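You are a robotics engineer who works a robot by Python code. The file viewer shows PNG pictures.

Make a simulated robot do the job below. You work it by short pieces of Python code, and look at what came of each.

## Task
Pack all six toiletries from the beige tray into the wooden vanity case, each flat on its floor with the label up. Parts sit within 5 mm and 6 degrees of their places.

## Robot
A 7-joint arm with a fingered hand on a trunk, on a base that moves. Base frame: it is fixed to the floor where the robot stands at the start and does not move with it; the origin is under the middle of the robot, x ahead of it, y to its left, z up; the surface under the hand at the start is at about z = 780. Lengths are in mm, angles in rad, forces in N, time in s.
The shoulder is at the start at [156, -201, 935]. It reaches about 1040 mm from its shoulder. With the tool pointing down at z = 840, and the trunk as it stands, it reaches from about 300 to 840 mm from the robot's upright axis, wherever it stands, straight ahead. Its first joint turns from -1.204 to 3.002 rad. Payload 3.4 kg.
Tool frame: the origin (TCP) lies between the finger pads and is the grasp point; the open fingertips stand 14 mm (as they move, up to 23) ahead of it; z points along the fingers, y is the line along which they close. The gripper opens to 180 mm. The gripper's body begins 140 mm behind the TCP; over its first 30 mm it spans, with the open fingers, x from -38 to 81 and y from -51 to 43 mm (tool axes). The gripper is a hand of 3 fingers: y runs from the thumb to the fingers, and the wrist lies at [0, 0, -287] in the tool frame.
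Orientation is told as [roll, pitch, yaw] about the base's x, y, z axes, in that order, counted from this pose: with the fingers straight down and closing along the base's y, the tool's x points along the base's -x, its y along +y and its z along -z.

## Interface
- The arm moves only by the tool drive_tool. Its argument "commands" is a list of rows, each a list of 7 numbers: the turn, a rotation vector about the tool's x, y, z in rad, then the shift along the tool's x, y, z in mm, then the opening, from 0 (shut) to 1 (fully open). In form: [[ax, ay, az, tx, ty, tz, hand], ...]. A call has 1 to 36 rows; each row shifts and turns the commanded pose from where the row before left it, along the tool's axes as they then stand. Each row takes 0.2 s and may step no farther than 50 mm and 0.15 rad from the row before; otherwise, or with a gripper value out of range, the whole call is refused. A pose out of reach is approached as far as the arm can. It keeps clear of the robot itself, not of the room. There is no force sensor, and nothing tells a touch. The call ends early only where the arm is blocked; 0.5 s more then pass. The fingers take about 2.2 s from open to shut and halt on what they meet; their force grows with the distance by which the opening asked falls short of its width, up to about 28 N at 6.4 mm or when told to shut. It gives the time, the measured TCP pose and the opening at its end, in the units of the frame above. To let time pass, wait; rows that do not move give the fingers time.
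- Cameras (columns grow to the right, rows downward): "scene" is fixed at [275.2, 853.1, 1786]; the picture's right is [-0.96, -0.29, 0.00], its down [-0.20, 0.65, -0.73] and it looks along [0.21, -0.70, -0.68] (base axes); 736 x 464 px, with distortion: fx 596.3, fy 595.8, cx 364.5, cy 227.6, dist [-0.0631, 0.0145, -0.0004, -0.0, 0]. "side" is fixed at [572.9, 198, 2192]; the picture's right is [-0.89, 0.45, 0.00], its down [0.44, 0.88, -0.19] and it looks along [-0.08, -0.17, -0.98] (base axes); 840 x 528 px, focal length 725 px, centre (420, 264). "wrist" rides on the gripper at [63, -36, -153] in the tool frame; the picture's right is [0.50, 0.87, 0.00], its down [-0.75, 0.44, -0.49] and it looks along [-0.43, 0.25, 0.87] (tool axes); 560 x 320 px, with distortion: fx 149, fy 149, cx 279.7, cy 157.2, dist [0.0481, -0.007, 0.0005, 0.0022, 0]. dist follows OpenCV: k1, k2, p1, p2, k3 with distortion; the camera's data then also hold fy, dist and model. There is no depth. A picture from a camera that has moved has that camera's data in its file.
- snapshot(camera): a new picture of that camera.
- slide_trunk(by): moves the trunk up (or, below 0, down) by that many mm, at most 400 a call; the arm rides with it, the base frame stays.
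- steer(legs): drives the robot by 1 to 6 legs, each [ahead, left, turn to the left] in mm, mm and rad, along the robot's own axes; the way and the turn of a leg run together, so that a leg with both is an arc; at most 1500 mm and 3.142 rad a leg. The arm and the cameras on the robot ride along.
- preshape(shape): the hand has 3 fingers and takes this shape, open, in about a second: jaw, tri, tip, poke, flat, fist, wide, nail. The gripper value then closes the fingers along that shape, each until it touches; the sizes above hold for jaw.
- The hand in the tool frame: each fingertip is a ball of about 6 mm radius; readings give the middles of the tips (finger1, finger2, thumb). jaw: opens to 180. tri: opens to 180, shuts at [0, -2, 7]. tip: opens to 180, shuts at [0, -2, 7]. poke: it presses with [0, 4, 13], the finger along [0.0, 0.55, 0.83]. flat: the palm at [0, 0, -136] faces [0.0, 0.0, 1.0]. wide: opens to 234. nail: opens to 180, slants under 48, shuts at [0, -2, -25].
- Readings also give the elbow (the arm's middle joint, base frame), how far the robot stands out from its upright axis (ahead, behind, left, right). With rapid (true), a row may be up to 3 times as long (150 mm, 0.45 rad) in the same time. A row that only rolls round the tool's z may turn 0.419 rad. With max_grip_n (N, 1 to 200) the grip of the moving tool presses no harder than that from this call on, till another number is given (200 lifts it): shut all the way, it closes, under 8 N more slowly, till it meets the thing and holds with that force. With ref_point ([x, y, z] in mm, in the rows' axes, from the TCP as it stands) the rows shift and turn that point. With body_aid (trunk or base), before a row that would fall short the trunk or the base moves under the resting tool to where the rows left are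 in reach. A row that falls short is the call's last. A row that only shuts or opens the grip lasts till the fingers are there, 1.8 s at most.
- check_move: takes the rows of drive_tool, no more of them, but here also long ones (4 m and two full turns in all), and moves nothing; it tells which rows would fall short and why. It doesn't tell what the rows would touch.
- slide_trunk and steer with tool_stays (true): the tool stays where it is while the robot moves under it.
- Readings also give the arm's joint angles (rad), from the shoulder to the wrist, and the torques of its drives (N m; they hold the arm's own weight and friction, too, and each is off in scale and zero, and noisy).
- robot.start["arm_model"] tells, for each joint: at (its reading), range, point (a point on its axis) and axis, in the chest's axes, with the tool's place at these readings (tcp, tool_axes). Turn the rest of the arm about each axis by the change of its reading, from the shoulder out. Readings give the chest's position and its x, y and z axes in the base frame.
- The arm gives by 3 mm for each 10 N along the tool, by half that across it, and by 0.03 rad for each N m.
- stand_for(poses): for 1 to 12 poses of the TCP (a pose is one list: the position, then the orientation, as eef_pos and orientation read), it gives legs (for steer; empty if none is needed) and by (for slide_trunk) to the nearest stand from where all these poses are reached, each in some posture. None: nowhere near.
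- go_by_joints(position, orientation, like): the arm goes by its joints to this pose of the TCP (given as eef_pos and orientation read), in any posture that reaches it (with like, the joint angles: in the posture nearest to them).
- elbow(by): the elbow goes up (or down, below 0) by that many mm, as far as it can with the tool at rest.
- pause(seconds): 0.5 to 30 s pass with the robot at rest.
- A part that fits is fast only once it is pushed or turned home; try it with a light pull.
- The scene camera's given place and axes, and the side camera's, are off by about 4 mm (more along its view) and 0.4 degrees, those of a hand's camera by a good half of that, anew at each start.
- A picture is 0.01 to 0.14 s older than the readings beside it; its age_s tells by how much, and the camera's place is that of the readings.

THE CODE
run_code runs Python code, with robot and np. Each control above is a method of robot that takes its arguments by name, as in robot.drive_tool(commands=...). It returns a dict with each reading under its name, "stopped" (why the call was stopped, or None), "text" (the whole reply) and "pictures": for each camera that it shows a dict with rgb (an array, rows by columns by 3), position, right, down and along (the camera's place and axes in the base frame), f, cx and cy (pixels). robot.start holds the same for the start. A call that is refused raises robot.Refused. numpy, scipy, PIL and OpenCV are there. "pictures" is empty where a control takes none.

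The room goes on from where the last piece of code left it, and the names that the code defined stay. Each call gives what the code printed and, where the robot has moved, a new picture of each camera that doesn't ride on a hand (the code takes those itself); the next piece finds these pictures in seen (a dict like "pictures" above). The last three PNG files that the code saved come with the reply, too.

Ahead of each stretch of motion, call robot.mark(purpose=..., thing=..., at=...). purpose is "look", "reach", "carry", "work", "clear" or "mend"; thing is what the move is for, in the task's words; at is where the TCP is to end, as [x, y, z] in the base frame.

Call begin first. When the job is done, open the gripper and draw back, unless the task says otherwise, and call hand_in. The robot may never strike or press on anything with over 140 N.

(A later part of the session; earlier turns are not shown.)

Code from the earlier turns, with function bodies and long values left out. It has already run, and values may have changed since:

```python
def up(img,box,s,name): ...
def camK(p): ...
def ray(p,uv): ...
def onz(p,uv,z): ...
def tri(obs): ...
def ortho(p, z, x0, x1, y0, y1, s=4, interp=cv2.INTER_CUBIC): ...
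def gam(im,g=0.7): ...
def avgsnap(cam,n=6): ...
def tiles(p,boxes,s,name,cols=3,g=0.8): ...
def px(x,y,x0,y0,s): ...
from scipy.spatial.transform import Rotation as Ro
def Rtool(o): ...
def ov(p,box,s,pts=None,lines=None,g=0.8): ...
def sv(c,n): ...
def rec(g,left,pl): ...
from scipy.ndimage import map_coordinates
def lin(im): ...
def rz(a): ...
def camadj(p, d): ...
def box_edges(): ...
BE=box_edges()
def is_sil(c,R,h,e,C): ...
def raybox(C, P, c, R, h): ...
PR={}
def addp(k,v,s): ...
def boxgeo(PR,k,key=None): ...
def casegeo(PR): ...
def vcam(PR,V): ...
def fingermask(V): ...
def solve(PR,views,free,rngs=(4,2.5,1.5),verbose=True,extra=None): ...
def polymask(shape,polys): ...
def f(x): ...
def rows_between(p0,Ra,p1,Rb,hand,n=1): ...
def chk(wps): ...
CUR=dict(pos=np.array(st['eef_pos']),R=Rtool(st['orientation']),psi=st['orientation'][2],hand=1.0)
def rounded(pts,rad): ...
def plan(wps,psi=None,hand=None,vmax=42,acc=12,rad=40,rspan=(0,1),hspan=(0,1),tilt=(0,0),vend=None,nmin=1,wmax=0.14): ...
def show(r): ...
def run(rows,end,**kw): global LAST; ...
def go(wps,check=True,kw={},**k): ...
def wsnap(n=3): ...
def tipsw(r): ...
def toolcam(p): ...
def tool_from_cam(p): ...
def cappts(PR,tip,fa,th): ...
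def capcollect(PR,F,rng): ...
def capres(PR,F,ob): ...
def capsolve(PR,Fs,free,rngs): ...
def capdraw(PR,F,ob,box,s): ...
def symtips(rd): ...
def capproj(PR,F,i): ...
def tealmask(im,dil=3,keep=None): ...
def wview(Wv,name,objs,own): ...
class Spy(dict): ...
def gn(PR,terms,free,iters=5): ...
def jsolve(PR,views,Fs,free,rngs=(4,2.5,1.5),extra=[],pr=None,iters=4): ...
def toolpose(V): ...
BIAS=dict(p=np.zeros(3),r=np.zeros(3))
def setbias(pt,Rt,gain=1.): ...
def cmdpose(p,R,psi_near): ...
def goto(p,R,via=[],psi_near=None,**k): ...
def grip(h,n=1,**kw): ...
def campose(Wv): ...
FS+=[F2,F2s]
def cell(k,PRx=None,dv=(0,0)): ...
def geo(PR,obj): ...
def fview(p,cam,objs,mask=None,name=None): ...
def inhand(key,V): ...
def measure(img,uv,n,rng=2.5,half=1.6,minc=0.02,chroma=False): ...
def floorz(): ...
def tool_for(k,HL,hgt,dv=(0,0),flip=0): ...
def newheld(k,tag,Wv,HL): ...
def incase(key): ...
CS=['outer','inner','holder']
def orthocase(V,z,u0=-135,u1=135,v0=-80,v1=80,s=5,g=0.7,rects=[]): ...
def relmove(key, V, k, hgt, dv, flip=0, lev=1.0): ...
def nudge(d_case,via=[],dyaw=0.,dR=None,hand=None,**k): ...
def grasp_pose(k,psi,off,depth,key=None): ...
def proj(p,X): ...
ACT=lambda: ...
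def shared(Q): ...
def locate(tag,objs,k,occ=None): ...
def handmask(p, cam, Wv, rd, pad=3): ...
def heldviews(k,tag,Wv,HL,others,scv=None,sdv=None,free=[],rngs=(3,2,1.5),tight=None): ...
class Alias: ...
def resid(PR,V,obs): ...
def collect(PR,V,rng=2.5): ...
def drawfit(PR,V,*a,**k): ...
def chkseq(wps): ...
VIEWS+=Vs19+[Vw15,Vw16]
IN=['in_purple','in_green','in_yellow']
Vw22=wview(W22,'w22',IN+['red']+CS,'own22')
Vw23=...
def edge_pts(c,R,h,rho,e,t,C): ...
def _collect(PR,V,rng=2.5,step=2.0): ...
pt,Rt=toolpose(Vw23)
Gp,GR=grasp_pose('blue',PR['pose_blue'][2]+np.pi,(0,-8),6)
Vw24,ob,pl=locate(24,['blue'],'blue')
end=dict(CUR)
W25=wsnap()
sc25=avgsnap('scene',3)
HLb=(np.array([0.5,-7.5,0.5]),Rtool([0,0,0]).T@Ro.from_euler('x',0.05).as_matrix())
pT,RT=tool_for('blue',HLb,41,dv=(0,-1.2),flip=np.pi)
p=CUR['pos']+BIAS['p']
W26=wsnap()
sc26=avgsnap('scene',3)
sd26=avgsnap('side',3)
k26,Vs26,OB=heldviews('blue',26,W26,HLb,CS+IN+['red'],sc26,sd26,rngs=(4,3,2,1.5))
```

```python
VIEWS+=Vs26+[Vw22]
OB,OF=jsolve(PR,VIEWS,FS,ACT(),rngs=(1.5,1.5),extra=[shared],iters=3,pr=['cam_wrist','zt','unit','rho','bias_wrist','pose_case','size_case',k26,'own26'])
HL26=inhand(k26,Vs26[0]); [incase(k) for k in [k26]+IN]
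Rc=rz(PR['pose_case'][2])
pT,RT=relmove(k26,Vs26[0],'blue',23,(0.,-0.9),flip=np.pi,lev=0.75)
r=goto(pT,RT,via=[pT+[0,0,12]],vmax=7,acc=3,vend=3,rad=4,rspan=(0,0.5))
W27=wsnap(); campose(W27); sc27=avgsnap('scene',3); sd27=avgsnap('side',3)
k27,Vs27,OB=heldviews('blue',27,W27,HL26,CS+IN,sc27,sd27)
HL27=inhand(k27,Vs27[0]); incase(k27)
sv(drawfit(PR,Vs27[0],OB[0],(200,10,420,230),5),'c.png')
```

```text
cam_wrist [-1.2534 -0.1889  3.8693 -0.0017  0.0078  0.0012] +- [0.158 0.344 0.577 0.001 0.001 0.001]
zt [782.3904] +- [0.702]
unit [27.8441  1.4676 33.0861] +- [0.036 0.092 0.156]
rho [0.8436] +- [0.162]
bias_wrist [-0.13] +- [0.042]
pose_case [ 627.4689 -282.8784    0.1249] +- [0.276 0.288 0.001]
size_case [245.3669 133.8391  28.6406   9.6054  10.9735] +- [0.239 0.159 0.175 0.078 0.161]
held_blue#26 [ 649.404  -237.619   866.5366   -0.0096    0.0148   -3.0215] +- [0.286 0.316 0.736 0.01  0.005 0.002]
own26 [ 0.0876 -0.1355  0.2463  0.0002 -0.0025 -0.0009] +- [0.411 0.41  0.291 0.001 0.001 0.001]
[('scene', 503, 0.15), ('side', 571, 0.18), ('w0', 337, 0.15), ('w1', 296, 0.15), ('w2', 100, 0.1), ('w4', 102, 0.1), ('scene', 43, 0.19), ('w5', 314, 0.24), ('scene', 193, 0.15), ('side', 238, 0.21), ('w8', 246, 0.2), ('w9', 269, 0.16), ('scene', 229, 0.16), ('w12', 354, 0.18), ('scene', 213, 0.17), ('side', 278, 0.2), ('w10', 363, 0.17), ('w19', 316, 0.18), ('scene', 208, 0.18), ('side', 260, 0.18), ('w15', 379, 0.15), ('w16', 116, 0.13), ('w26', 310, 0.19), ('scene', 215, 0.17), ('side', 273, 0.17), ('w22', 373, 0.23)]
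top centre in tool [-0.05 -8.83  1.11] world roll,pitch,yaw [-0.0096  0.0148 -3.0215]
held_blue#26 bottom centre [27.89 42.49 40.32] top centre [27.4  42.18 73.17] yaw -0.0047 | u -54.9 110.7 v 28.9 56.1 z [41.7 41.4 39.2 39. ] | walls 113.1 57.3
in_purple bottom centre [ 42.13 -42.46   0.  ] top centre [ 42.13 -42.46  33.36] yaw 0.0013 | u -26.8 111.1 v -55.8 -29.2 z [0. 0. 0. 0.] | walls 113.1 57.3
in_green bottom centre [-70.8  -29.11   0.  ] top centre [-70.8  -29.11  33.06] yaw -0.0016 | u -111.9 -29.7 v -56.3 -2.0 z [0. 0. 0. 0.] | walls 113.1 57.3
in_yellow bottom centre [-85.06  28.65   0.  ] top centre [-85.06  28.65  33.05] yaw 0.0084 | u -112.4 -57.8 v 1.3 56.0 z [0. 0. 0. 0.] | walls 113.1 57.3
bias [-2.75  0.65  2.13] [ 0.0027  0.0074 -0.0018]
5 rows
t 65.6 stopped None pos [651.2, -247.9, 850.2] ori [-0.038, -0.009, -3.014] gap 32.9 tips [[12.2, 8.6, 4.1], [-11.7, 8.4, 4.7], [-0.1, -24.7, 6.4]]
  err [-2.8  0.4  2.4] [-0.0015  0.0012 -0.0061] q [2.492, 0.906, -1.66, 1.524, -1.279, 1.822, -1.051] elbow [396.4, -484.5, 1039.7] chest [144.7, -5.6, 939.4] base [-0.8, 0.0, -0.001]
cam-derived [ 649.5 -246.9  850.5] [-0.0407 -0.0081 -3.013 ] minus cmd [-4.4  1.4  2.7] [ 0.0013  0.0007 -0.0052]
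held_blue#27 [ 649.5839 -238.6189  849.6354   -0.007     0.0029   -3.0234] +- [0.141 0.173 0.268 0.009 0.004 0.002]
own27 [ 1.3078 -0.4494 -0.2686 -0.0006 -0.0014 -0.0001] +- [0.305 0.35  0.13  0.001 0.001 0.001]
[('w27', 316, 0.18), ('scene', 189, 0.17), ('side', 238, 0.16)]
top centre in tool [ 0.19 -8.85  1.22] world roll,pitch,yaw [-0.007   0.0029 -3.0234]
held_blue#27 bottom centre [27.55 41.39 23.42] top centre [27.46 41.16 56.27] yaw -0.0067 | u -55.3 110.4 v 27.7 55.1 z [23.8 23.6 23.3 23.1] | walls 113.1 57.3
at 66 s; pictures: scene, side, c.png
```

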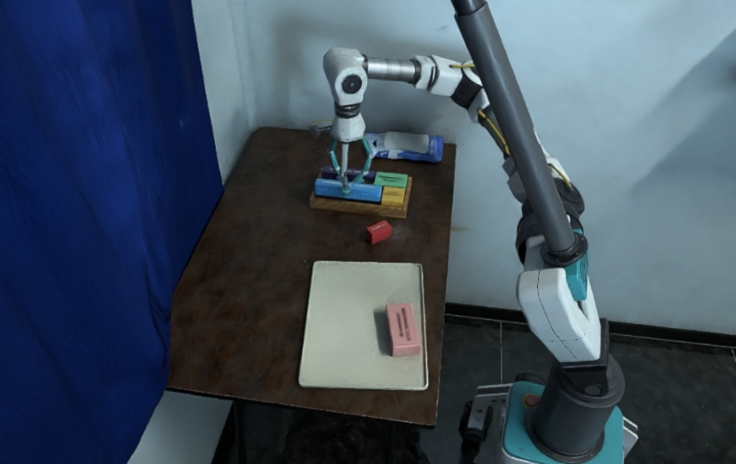

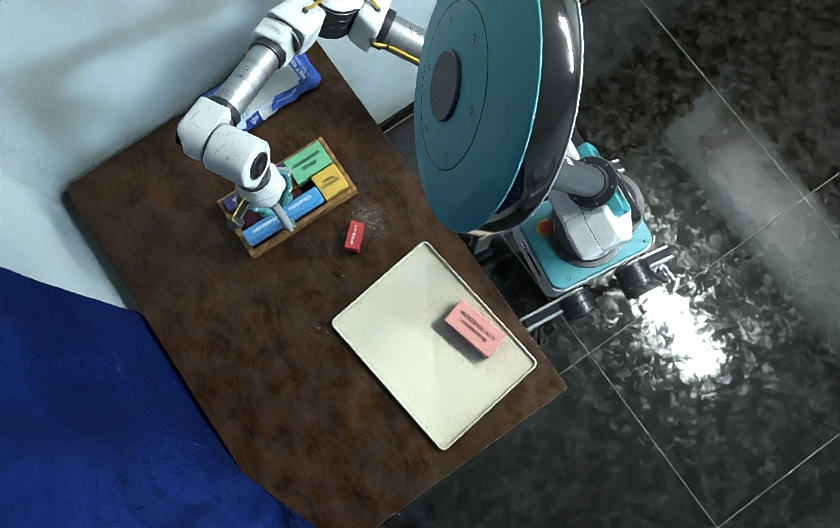

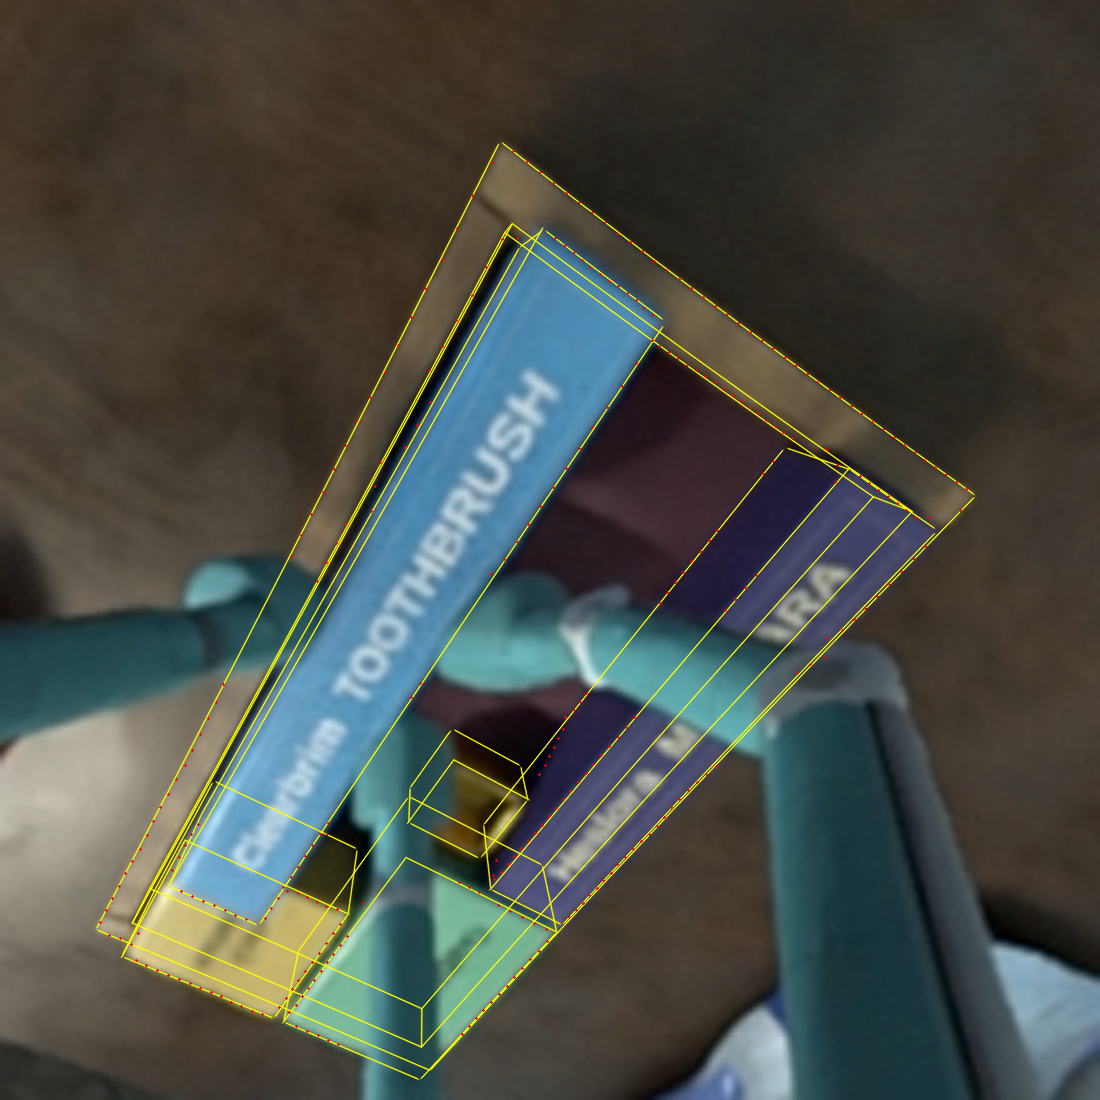

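```python
r=nudge([0.2,2.1,-22.4],via=[[0.1,0.2,-9]],dyaw=0.007,vmax=7,acc=4,vend=2.5,rad=4,rspan=(0,0.6))
W28=wsnap(); campose(W28); sc28=avgsnap('scene',3); sd28=avgsnap('side',3)
k28,Vs28,OB=heldviews('blue',28,W28,HL27,CS+IN,sc28,sd28,tight=0.01)
HL28=inhand(k28,Vs28[0]); incase(k28)
up(gam(W28['rgb'],.7),(200,10,420,230),5,'c.png');  up(gam(sc28['rgb'],.7),(300,145,430,235),9,'a.png')
```

```text
5 rows
t 67.1 stopped None pos [651.8, -246.1, 827.0] ori [-0.04, -0.011, -3.006] gap 32.9 tips [[12.2, 8.6, 4.1], [-11.7, 8.4, 4.7], [-0.1, -24.7, 6.4]]
  err [-2.1  0.1  1.6] [ 0.0002  0.0035 -0.0052] q [2.456, 0.92, -1.663, 1.552, -1.297, 1.787, -1.051] elbow [397.9, -487.0, 1031.0] chest [144.7, -5.7, 939.4] base [-0.8, 0.0, -0.001]
cam-derived [ 651.7 -246.   827.2] [-0.0395 -0.0096 -3.004 ] minus cmd [-2.2  0.2  1.8] [-0.0001  0.002  -0.0031]
held_blue#28 [ 650.2313 -236.9165  827.1832   -0.0041    0.009    -3.0117] +- [0.138 0.155 0.312 0.009 0.005 0.002]
own28 [-0.4332  0.3628 -0.1179  0.0001 -0.0011  0.0008] +- [0.289 0.326 0.12  0.001 0.001 0.001]
[('w28', 310, 0.18), ('scene', 143, 0.17), ('side', 189, 0.19)]
top centre in tool [ 0.3  -8.82  0.66] world roll,pitch,yaw [-0.0041  0.009  -3.0117]
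held_blue#28 bottom centre [28.6  42.9   0.97] top centre [28.31 42.77 33.82] yaw 0.0051 | u -54.2 111.4 v 29.3 56.5 z [1.8 1.7 0.3 0.2] | walls 113.1 57.3
at 67 s; pictures: scene, side, c.png, a.png
```

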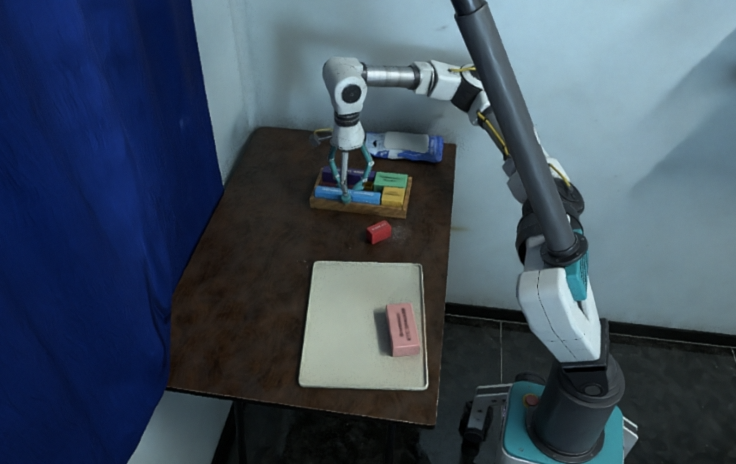

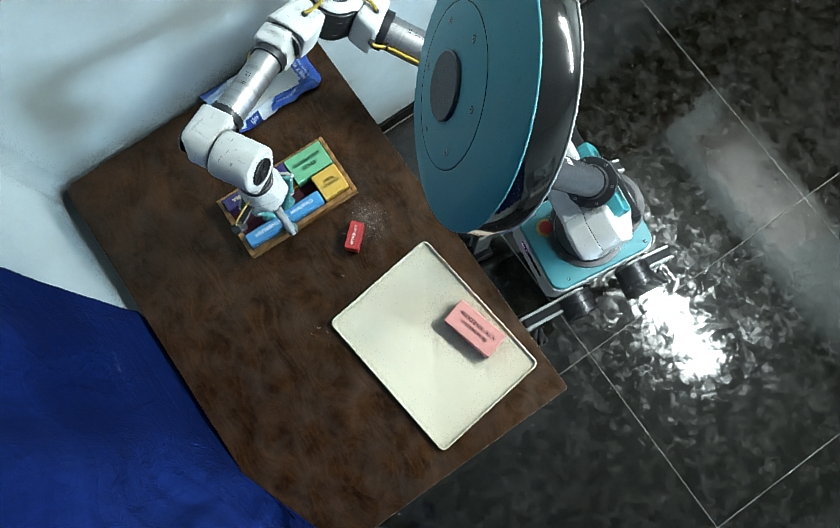

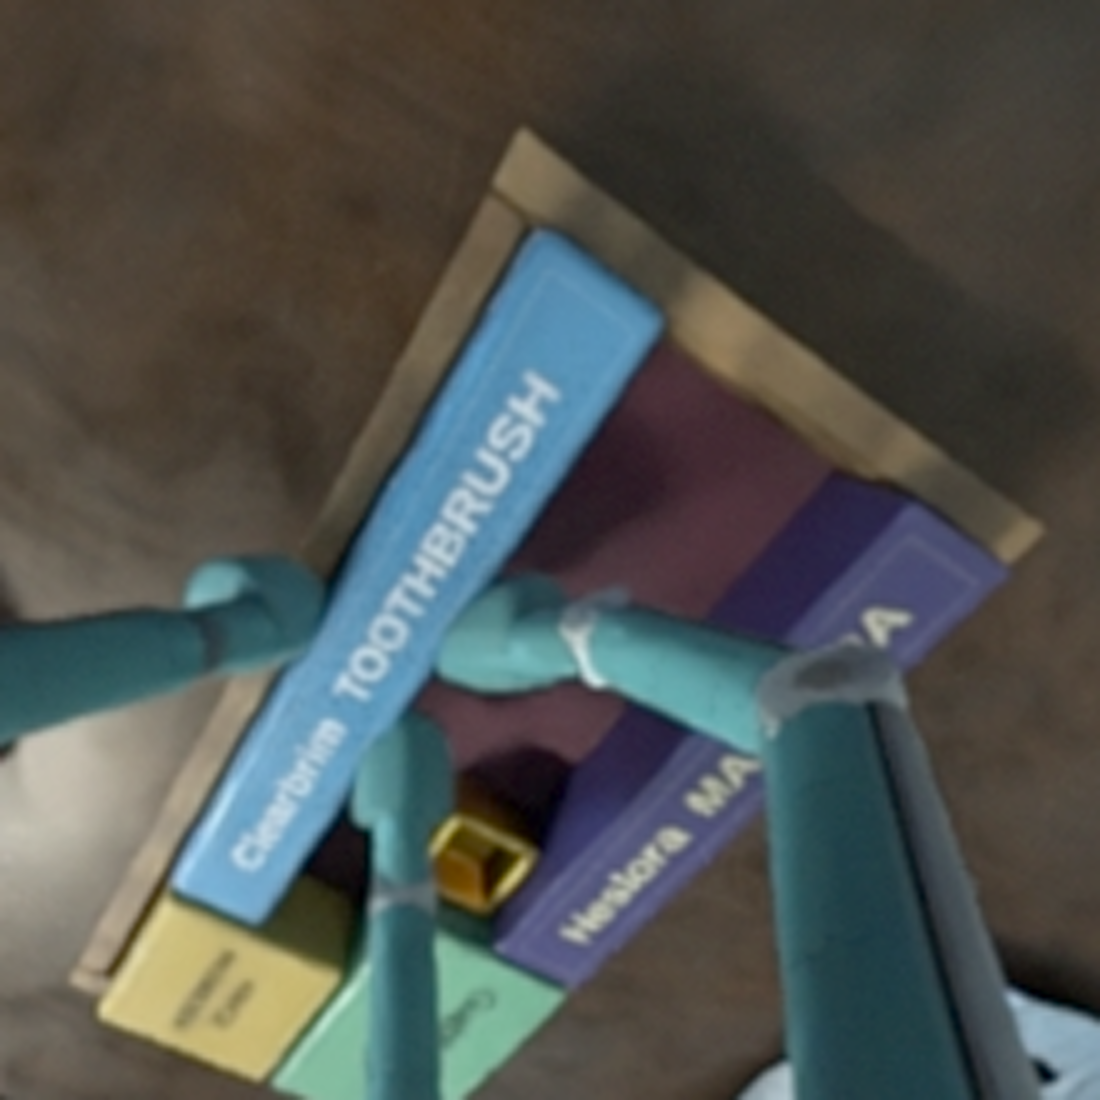

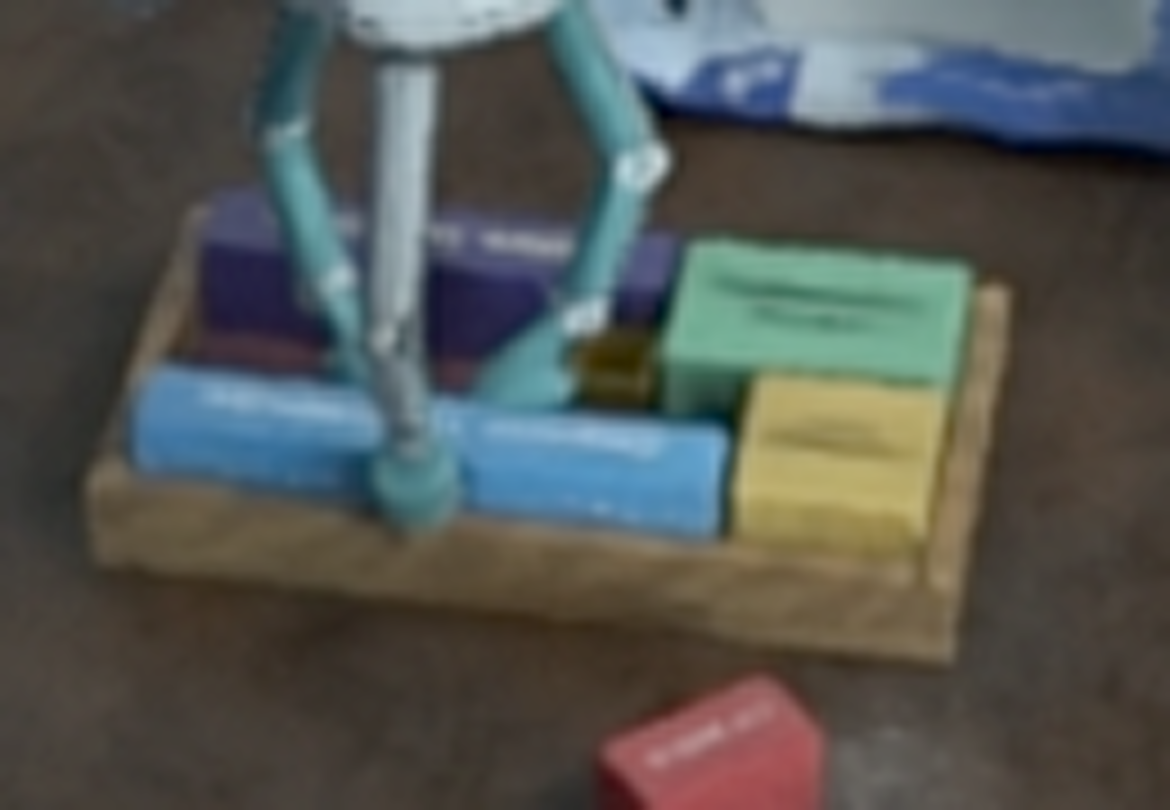

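```python
setbias(*toolpose(Vs28[0])); p=CUR['pos']+BIAS['p']
robot.mark(purpose='clear',thing='toothbrush',at=[float(p[0]),float(p[1]),float(p[2]+40)])
r=grip(0.265)
W29=wsnap()
v=PR[k28]; addp('in_blue',[v[0],v[1],v[5]],[5,5,.1]); IN=['in_purple','in_green','in_yellow','in_blue']
Vw29=wview(W29,'w29',IN+CS,'own29'); Vw29['skip']=['holder']
OB,_=jsolve(PR,[Vw29],[],['in_blue','own29'],rngs=(3,2,1.5)); incase('in_blue')
sv(drawfit(PR,Vw29,OB[0],(200,10,420,230),5),'b.png')
T=np.array(r['fingertips'])
if T[2,1]<-28:
    psi=PR['pose_pink'][2]+np.pi
    Gp,GR=grasp_pose('pink',psi,(0,-13.5),5); print(Gp)
    robot.mark(purpose='reach',thing='eye shadow (pink box)',at=[float(a) for a in Gp])
    BIAS['p']=np.array([-1.8,0.3,2]);BIAS['r']=np.array([0.001,0.002,0]); p=CUR['pos']+BIAS['p']
    r=goto(Gp+[0,0,28],GR,via=[p+[0,0,56],Gp+[22,-34,58]],psi_near=psi,rad=[30,40],rspan=(0.1,0.9),hand=0.54,hspan=(0.12,0.7),vmax=42,acc=9,vend=6)
    Vw30,ob,pl=locate(30,['pink'],'pink'); campose(Vw30['p'])
    sv(drawfit(PR,Vw30,ob,(140,0,440,240),4),'c.png')
```

```text
bias [-2.79  0.47  2.08] [ 0.0003  0.0024 -0.0043]
t 68.7 stopped None pos [651.7, -246.2, 827.0] ori [-0.04, -0.011, -3.006] gap 48.2 tips [[25.7, 14.9, 7.2], [-26.0, 15.2, 6.6], [0.3, -31.2, 6.9]]
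  err [-2.2 -0.   1.6] [ 0.0002  0.0035 -0.0052] q [2.456, 0.92, -1.663, 1.552, -1.297, 1.787, -1.051] elbow [397.9, -487.0, 1031.0] chest [144.7, -5.6, 939.4] base [-0.8, 0.0, -0.001]
in_blue [ 650.2635 -236.4435   -3.0158] +- [0.112 0.143 0.002]
own29 [-0.4772  0.3559 -0.179   0.0002 -0.001   0.0009] +- [0.293 0.314 0.102 0.001 0.001 0.001]
[('w29', 320, 0.17)]
in_blue bottom centre [28.4  43.23  0.  ] top centre [28.4  43.23 32.85] yaw 0.0009 | u -54.4 111.2 v 30.0 56.5 z [0. 0. 0. 0.] | walls 113.1 57.3
[403.74300385 113.5696025  820.47180709]
19 rows
t 72.9 stopped None pos [402.7, 113.2, 849.7] ori [-0.002, 0.002, 1.974] gap 96.6 tips [[46.7, 27.2, 7.4], [-46.9, 27.2, 6.9], [-0.1, -55.3, 7.5]]
  err [-2.8 -0.1  3.2] [-0.0001 -0.0006  0.0006] q [2.669, 0.168, -1.599, 1.876, -0.97, 1.473, 1.265] elbow [471.8, -233.2, 1159.0] chest [142.4, -1.6, 943.8] base [-0.8, 0.0, -0.001]
own30 [-0.8379  0.1871 -0.5247 -0.0001 -0.0012  0.0001] +- [0.409 0.407 0.69  0.002 0.002 0.002]
[('w30', 93, 0.13)]
hand [402.  114.1 850.3] [-0.0044  0.0016  1.9729] pink top centre in tool [  1.07 -14.75  31.89]
cam-derived [401.3 113.3 849.7] [-0.0036  0.0022  1.9736] minus cmd [-4.2  0.   3.3] [ 0.0004 -0.0022  0.0002]
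at 73 s; pictures: scene, side, b.png, c.png
```

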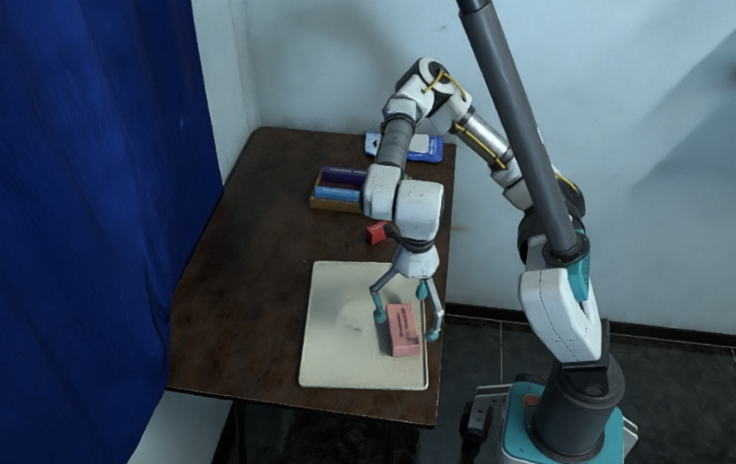

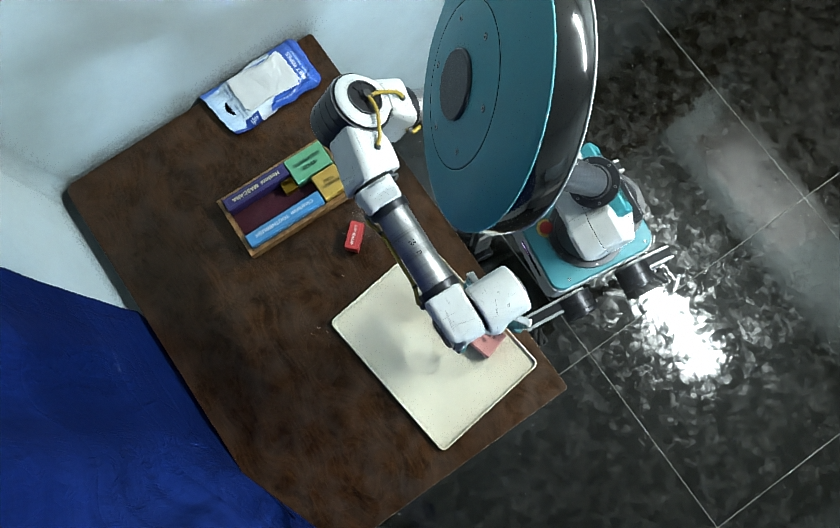

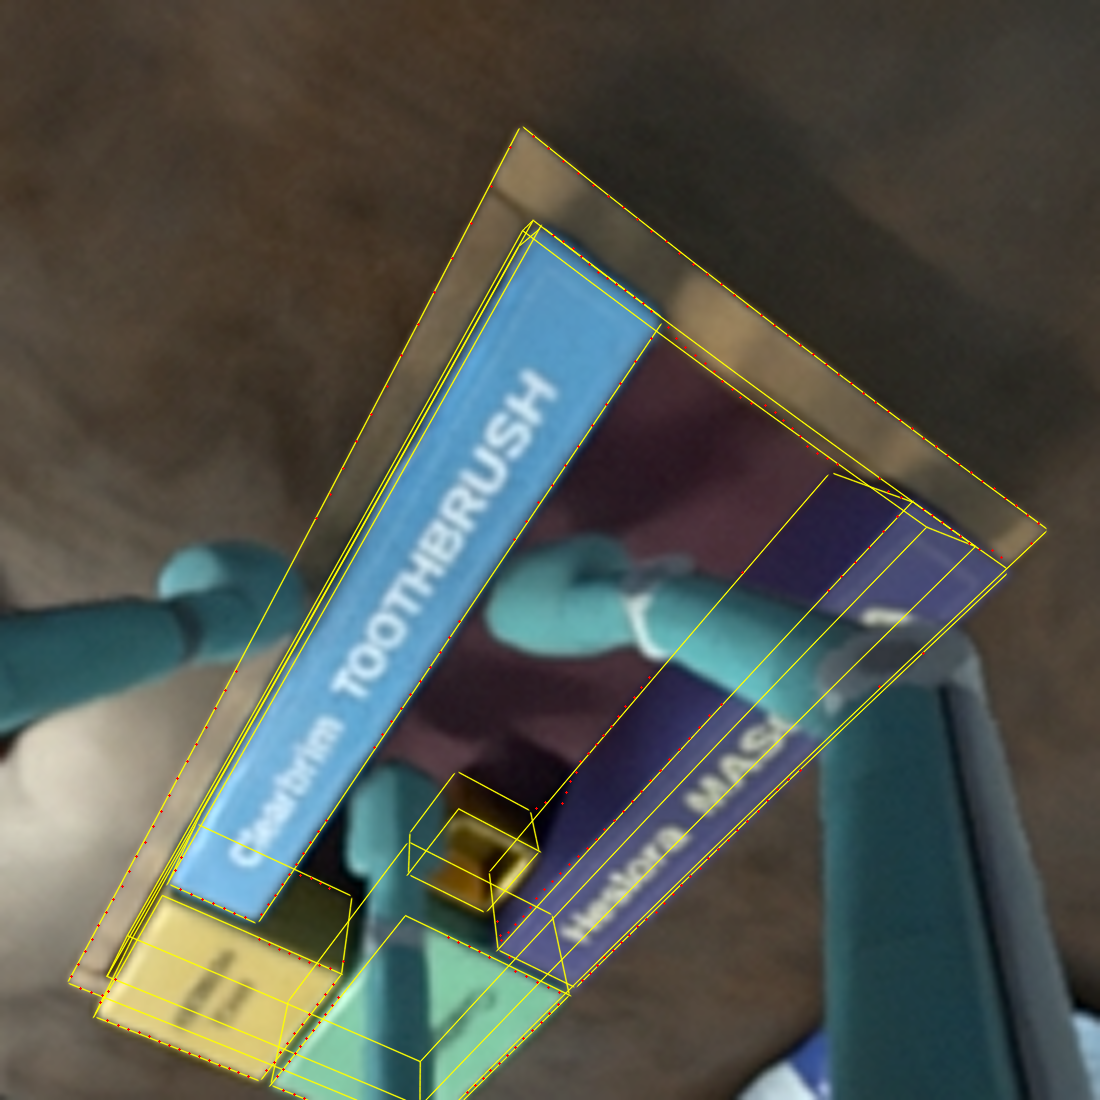

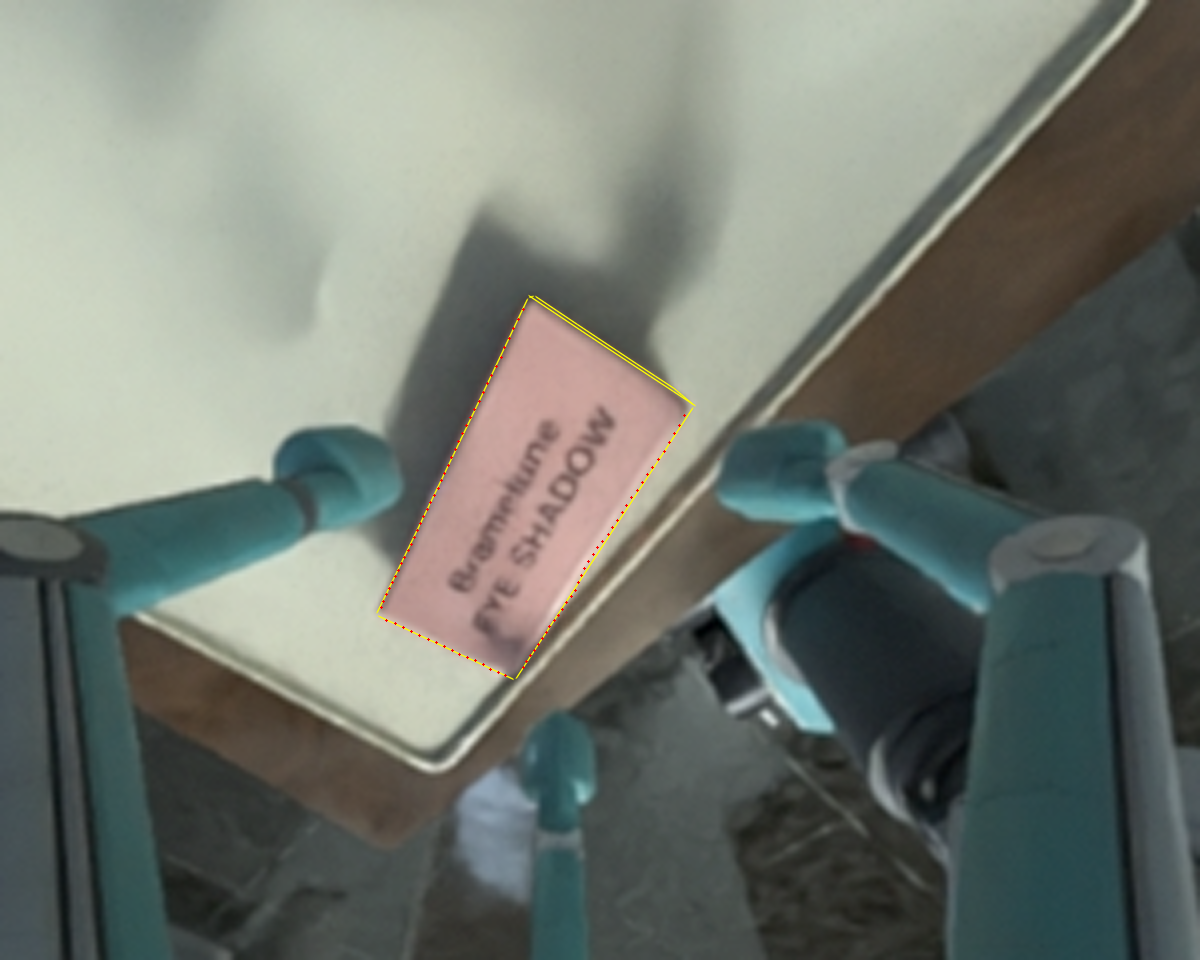

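```python
pt,Rt=toolpose(Vw30); pt[2]=849.9; setbias(pt,Rt)
Gp,GR=grasp_pose('pink',PR['pose_pink'][2]+np.pi,(0,-13.5),5)
r=goto(Gp,GR,vmax=12,acc=6,vend=4)
Vw31,ob,pl=locate(31,['pink'],'pink'); ptc,_=campose(Vw31['p']); print('wanted',Gp)
sv(drawfit(PR,Vw31,ob,(180,20,400,220),5),'b.png')
zs=np.mean([toolpose(Vw31)[0][2],ptc[2],r['eef_pos'][2]]); print(zs)
if abs(pl[0])<3 and abs(pl[1]+13.5)<2.5 and abs(zs-Gp[2])<1.1:
    r=grip(0.35,max_grip_n=12)
    W32=wsnap(); up(gam(W32['rgb'],.8),(180,20,400,220),5,'c.png')
```

```text
bias [-3.52  0.79  3.43] [ 0.0013 -0.0027 -0.0005]
5 rows
t 74.4 stopped None pos [406.0, 114.0, 820.7] ori [0.007, -0.002, 1.974] gap 96.6 tips [[46.7, 27.2, 7.4], [-46.9, 27.2, 6.9], [-0.1, -55.3, 7.5]]
  err [-1.3  1.2  3.7] [0.0004 0.0046 0.0001] q [2.627, 0.162, -1.632, 1.902, -1.014, 1.431, 1.279] elbow [477.9, -232.1, 1143.5] chest [142.4, -1.6, 943.8] base [-0.8, 0.0, -0.001]
own31 [-0.1323 -0.1268 -1.0858  0.0002 -0.0001 -0.    ] +- [0.359 0.369 0.538 0.002 0.002 0.002]
[('w31', 99, 0.15)]
hand [405.1 113.9 821.3] [ 0.0067 -0.0003  1.9734] pink top centre in tool [ -0.21 -12.09   2.8 ]
cam-derived [404.5 114.2 820.5] [ 0.0069 -0.0005  1.9734] minus cmd [-2.8  1.4  3.4] [-0.001   0.0039 -0.0005]
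wanted [403.74300385 113.5696025  820.47180709]
820.8447338912468
t 75.8 stopped None pos [405.9, 114.0, 820.5] ori [0.007, -0.002, 1.974] gap 64.9 tips [[26.9, 19.3, 5.9], [-27.9, 19.9, 6.5], [-0.3, -43.3, 7.3]]
  err [-1.4  1.2  3.5] [0.0004 0.0046 0.0001] q [2.627, 0.162, -1.632, 1.902, -1.014, 1.431, 1.279] elbow [477.9, -232.1, 1143.5] chest [142.4, -1.6, 943.8] base [-0.8, 0.0, -0.001]
at 76 s; pictures: scene, side, b.png, c.png
```

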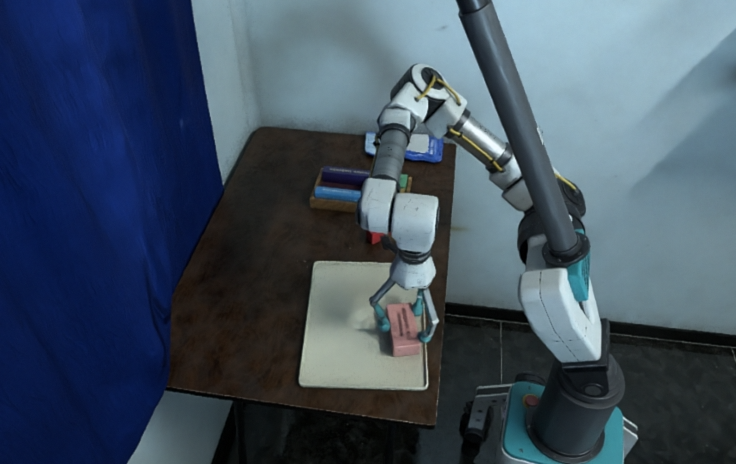

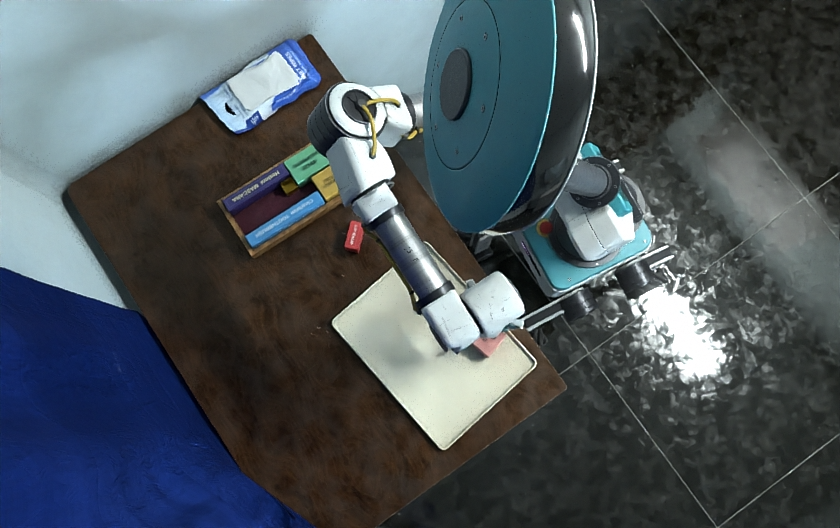

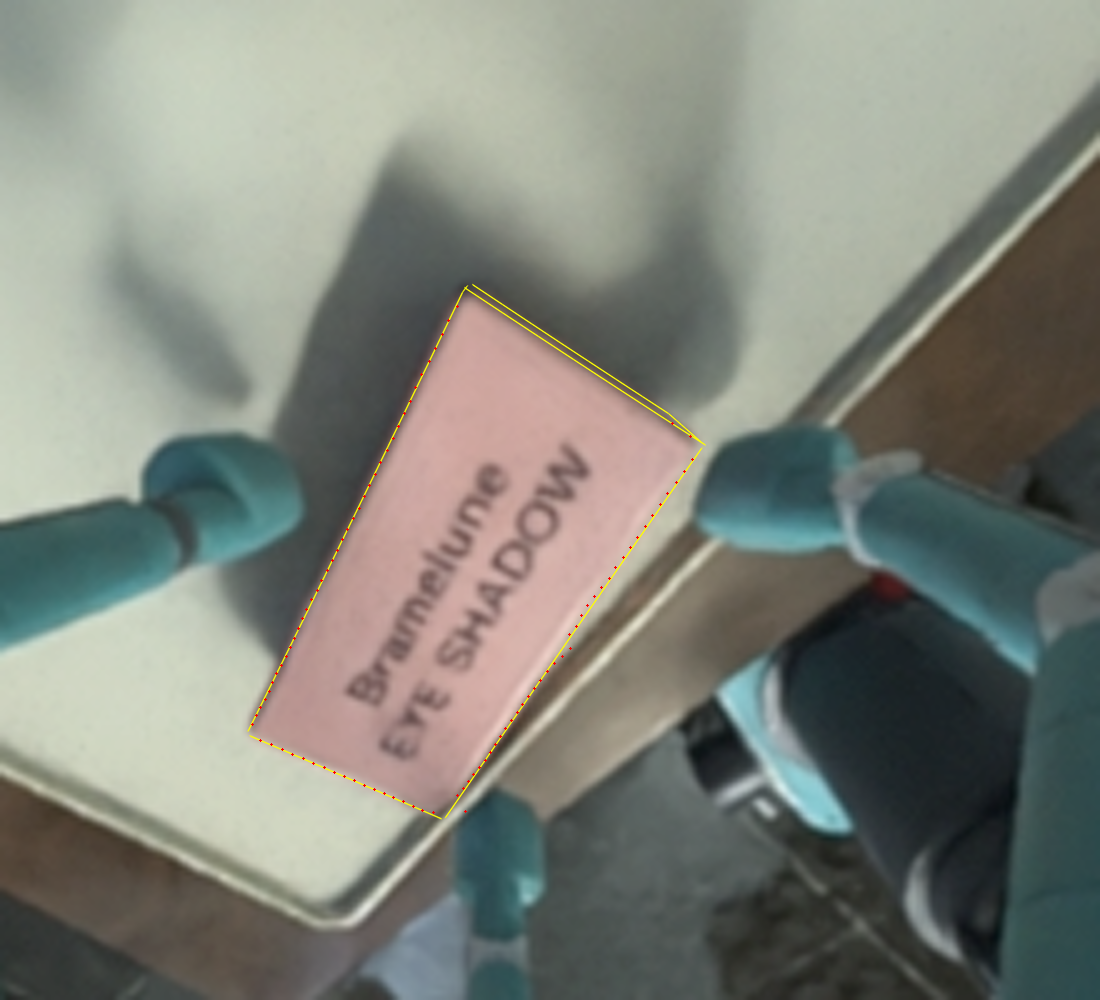

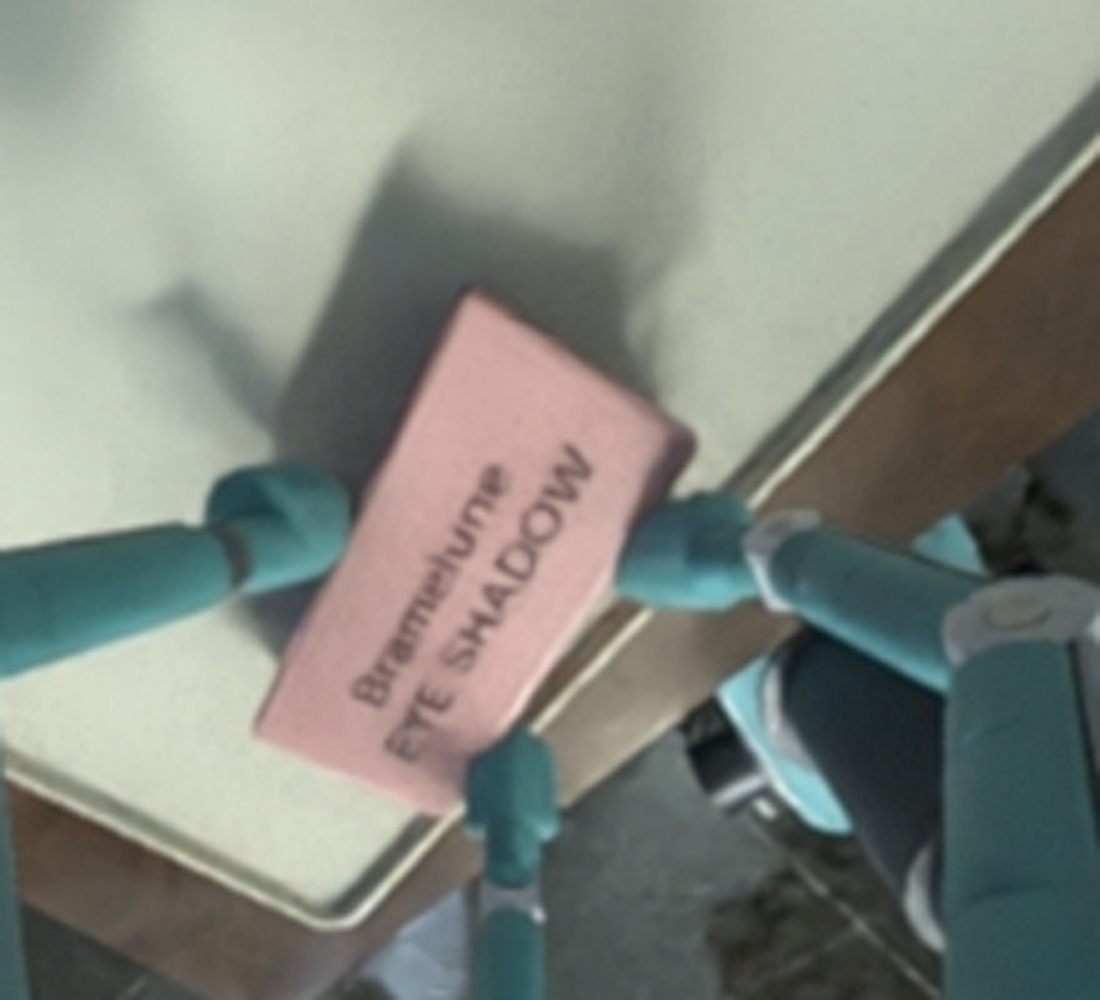

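```python
HLp=(np.array([-0.2,-13.2,2.2]),Rtool([0,0,0]).T@Ro.from_euler('x',0.012).as_matrix())
pT,RT=tool_for('pink',HLp,41,dv=(0.5,0.4),flip=np.pi); print(pT)
robot.mark(purpose='carry',thing='eye shadow (pink box)',at=[float(pT[0]),float(pT[1]),float(pT[2]-26)])
BIAS['p']=np.array([-2.8,0.5,2.0]);BIAS['r']=np.array([0.002,0.005,-0.003]); p=CUR['pos']+BIAS['p']
r=goto(pT,RT,via=[p+[2,-3,66],pT+[-10,15,26]],psi_near=3.26,rad=[40,26],rspan=(0.08,0.88),vmax=36,acc=7,vend=5)
W33=wsnap(); campose(W33); sc33=avgsnap('scene',3); sd33=avgsnap('side',3)
k33,Vs33,OB=heldviews('pink',33,W33,HLp,CS+IN,sc33,sd33,rngs=(4,3,2,1.5))
HL33=inhand(k33,Vs33[0]); incase(k33)
sv(drawfit(PR,Vs33[0],OB[0],(190,20,410,230),5.5),'c.png'); sv(drawfit(PR,Vs33[1],OB[1],(300,140,430,230),9),'a.png'); sv(drawfit(PR,Vs33[2],OB[2],(210,125,380,265),7),'b.png')
```

```text
[ 685.01546754 -288.58124494  869.4457297 ]
21 rows
t 80.5 stopped None pos [685.6, -288.4, 871.5] ori [-0.011, 0.0, -3.02] gap 66.4 tips [[27.8, 17.1, 6.7], [-27.5, 17.9, 5.9], [0.4, -43.8, 7.5]]
  err [-2.2  0.7  4.1] [ 0.001   0.0049 -0.0063] q [2.452, 0.88, -1.618, 1.354, -1.365, 1.883, -1.192] elbow [401.8, -475.5, 1046.7] chest [142.0, -5.9, 947.0] base [-0.8, 0.0, -0.001]
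cam-derived [ 685.4 -288.4  870.3] [-0.0104 -0.0015 -3.0172] minus cmd [-2.4  0.7  2.9] [ 0.0002  0.0063 -0.0035]
held_pink#33 [ 682.5747 -273.939   869.0673   -0.0304    0.0187   -3.0043] +- [0.136 0.157 0.237 0.009 0.006 0.003]
own33 [-0.7371  0.8119 -0.2332  0.0009 -0.0001  0.0005] +- [0.329 0.327 0.166 0.001 0.001 0.001]
[('w33', 275, 0.14), ('scene', 176, 0.18), ('side', 246, 0.19)]
top centre in tool [ -0.22 -14.29   1.96] world roll,pitch,yaw [-0.0304  0.0187 -3.0043]
held_pink#33 bottom centre [56.39  3.02 42.68] top centre [55.79  2.01 75.7 ] yaw 0.0124 | u 1.1 111.7 v -24.7 30.8 z [44.5 42.9 42.5 40.8] | walls 113.1 57.3
at 81 s; pictures: scene, side, c.png, a.png, b.png
```

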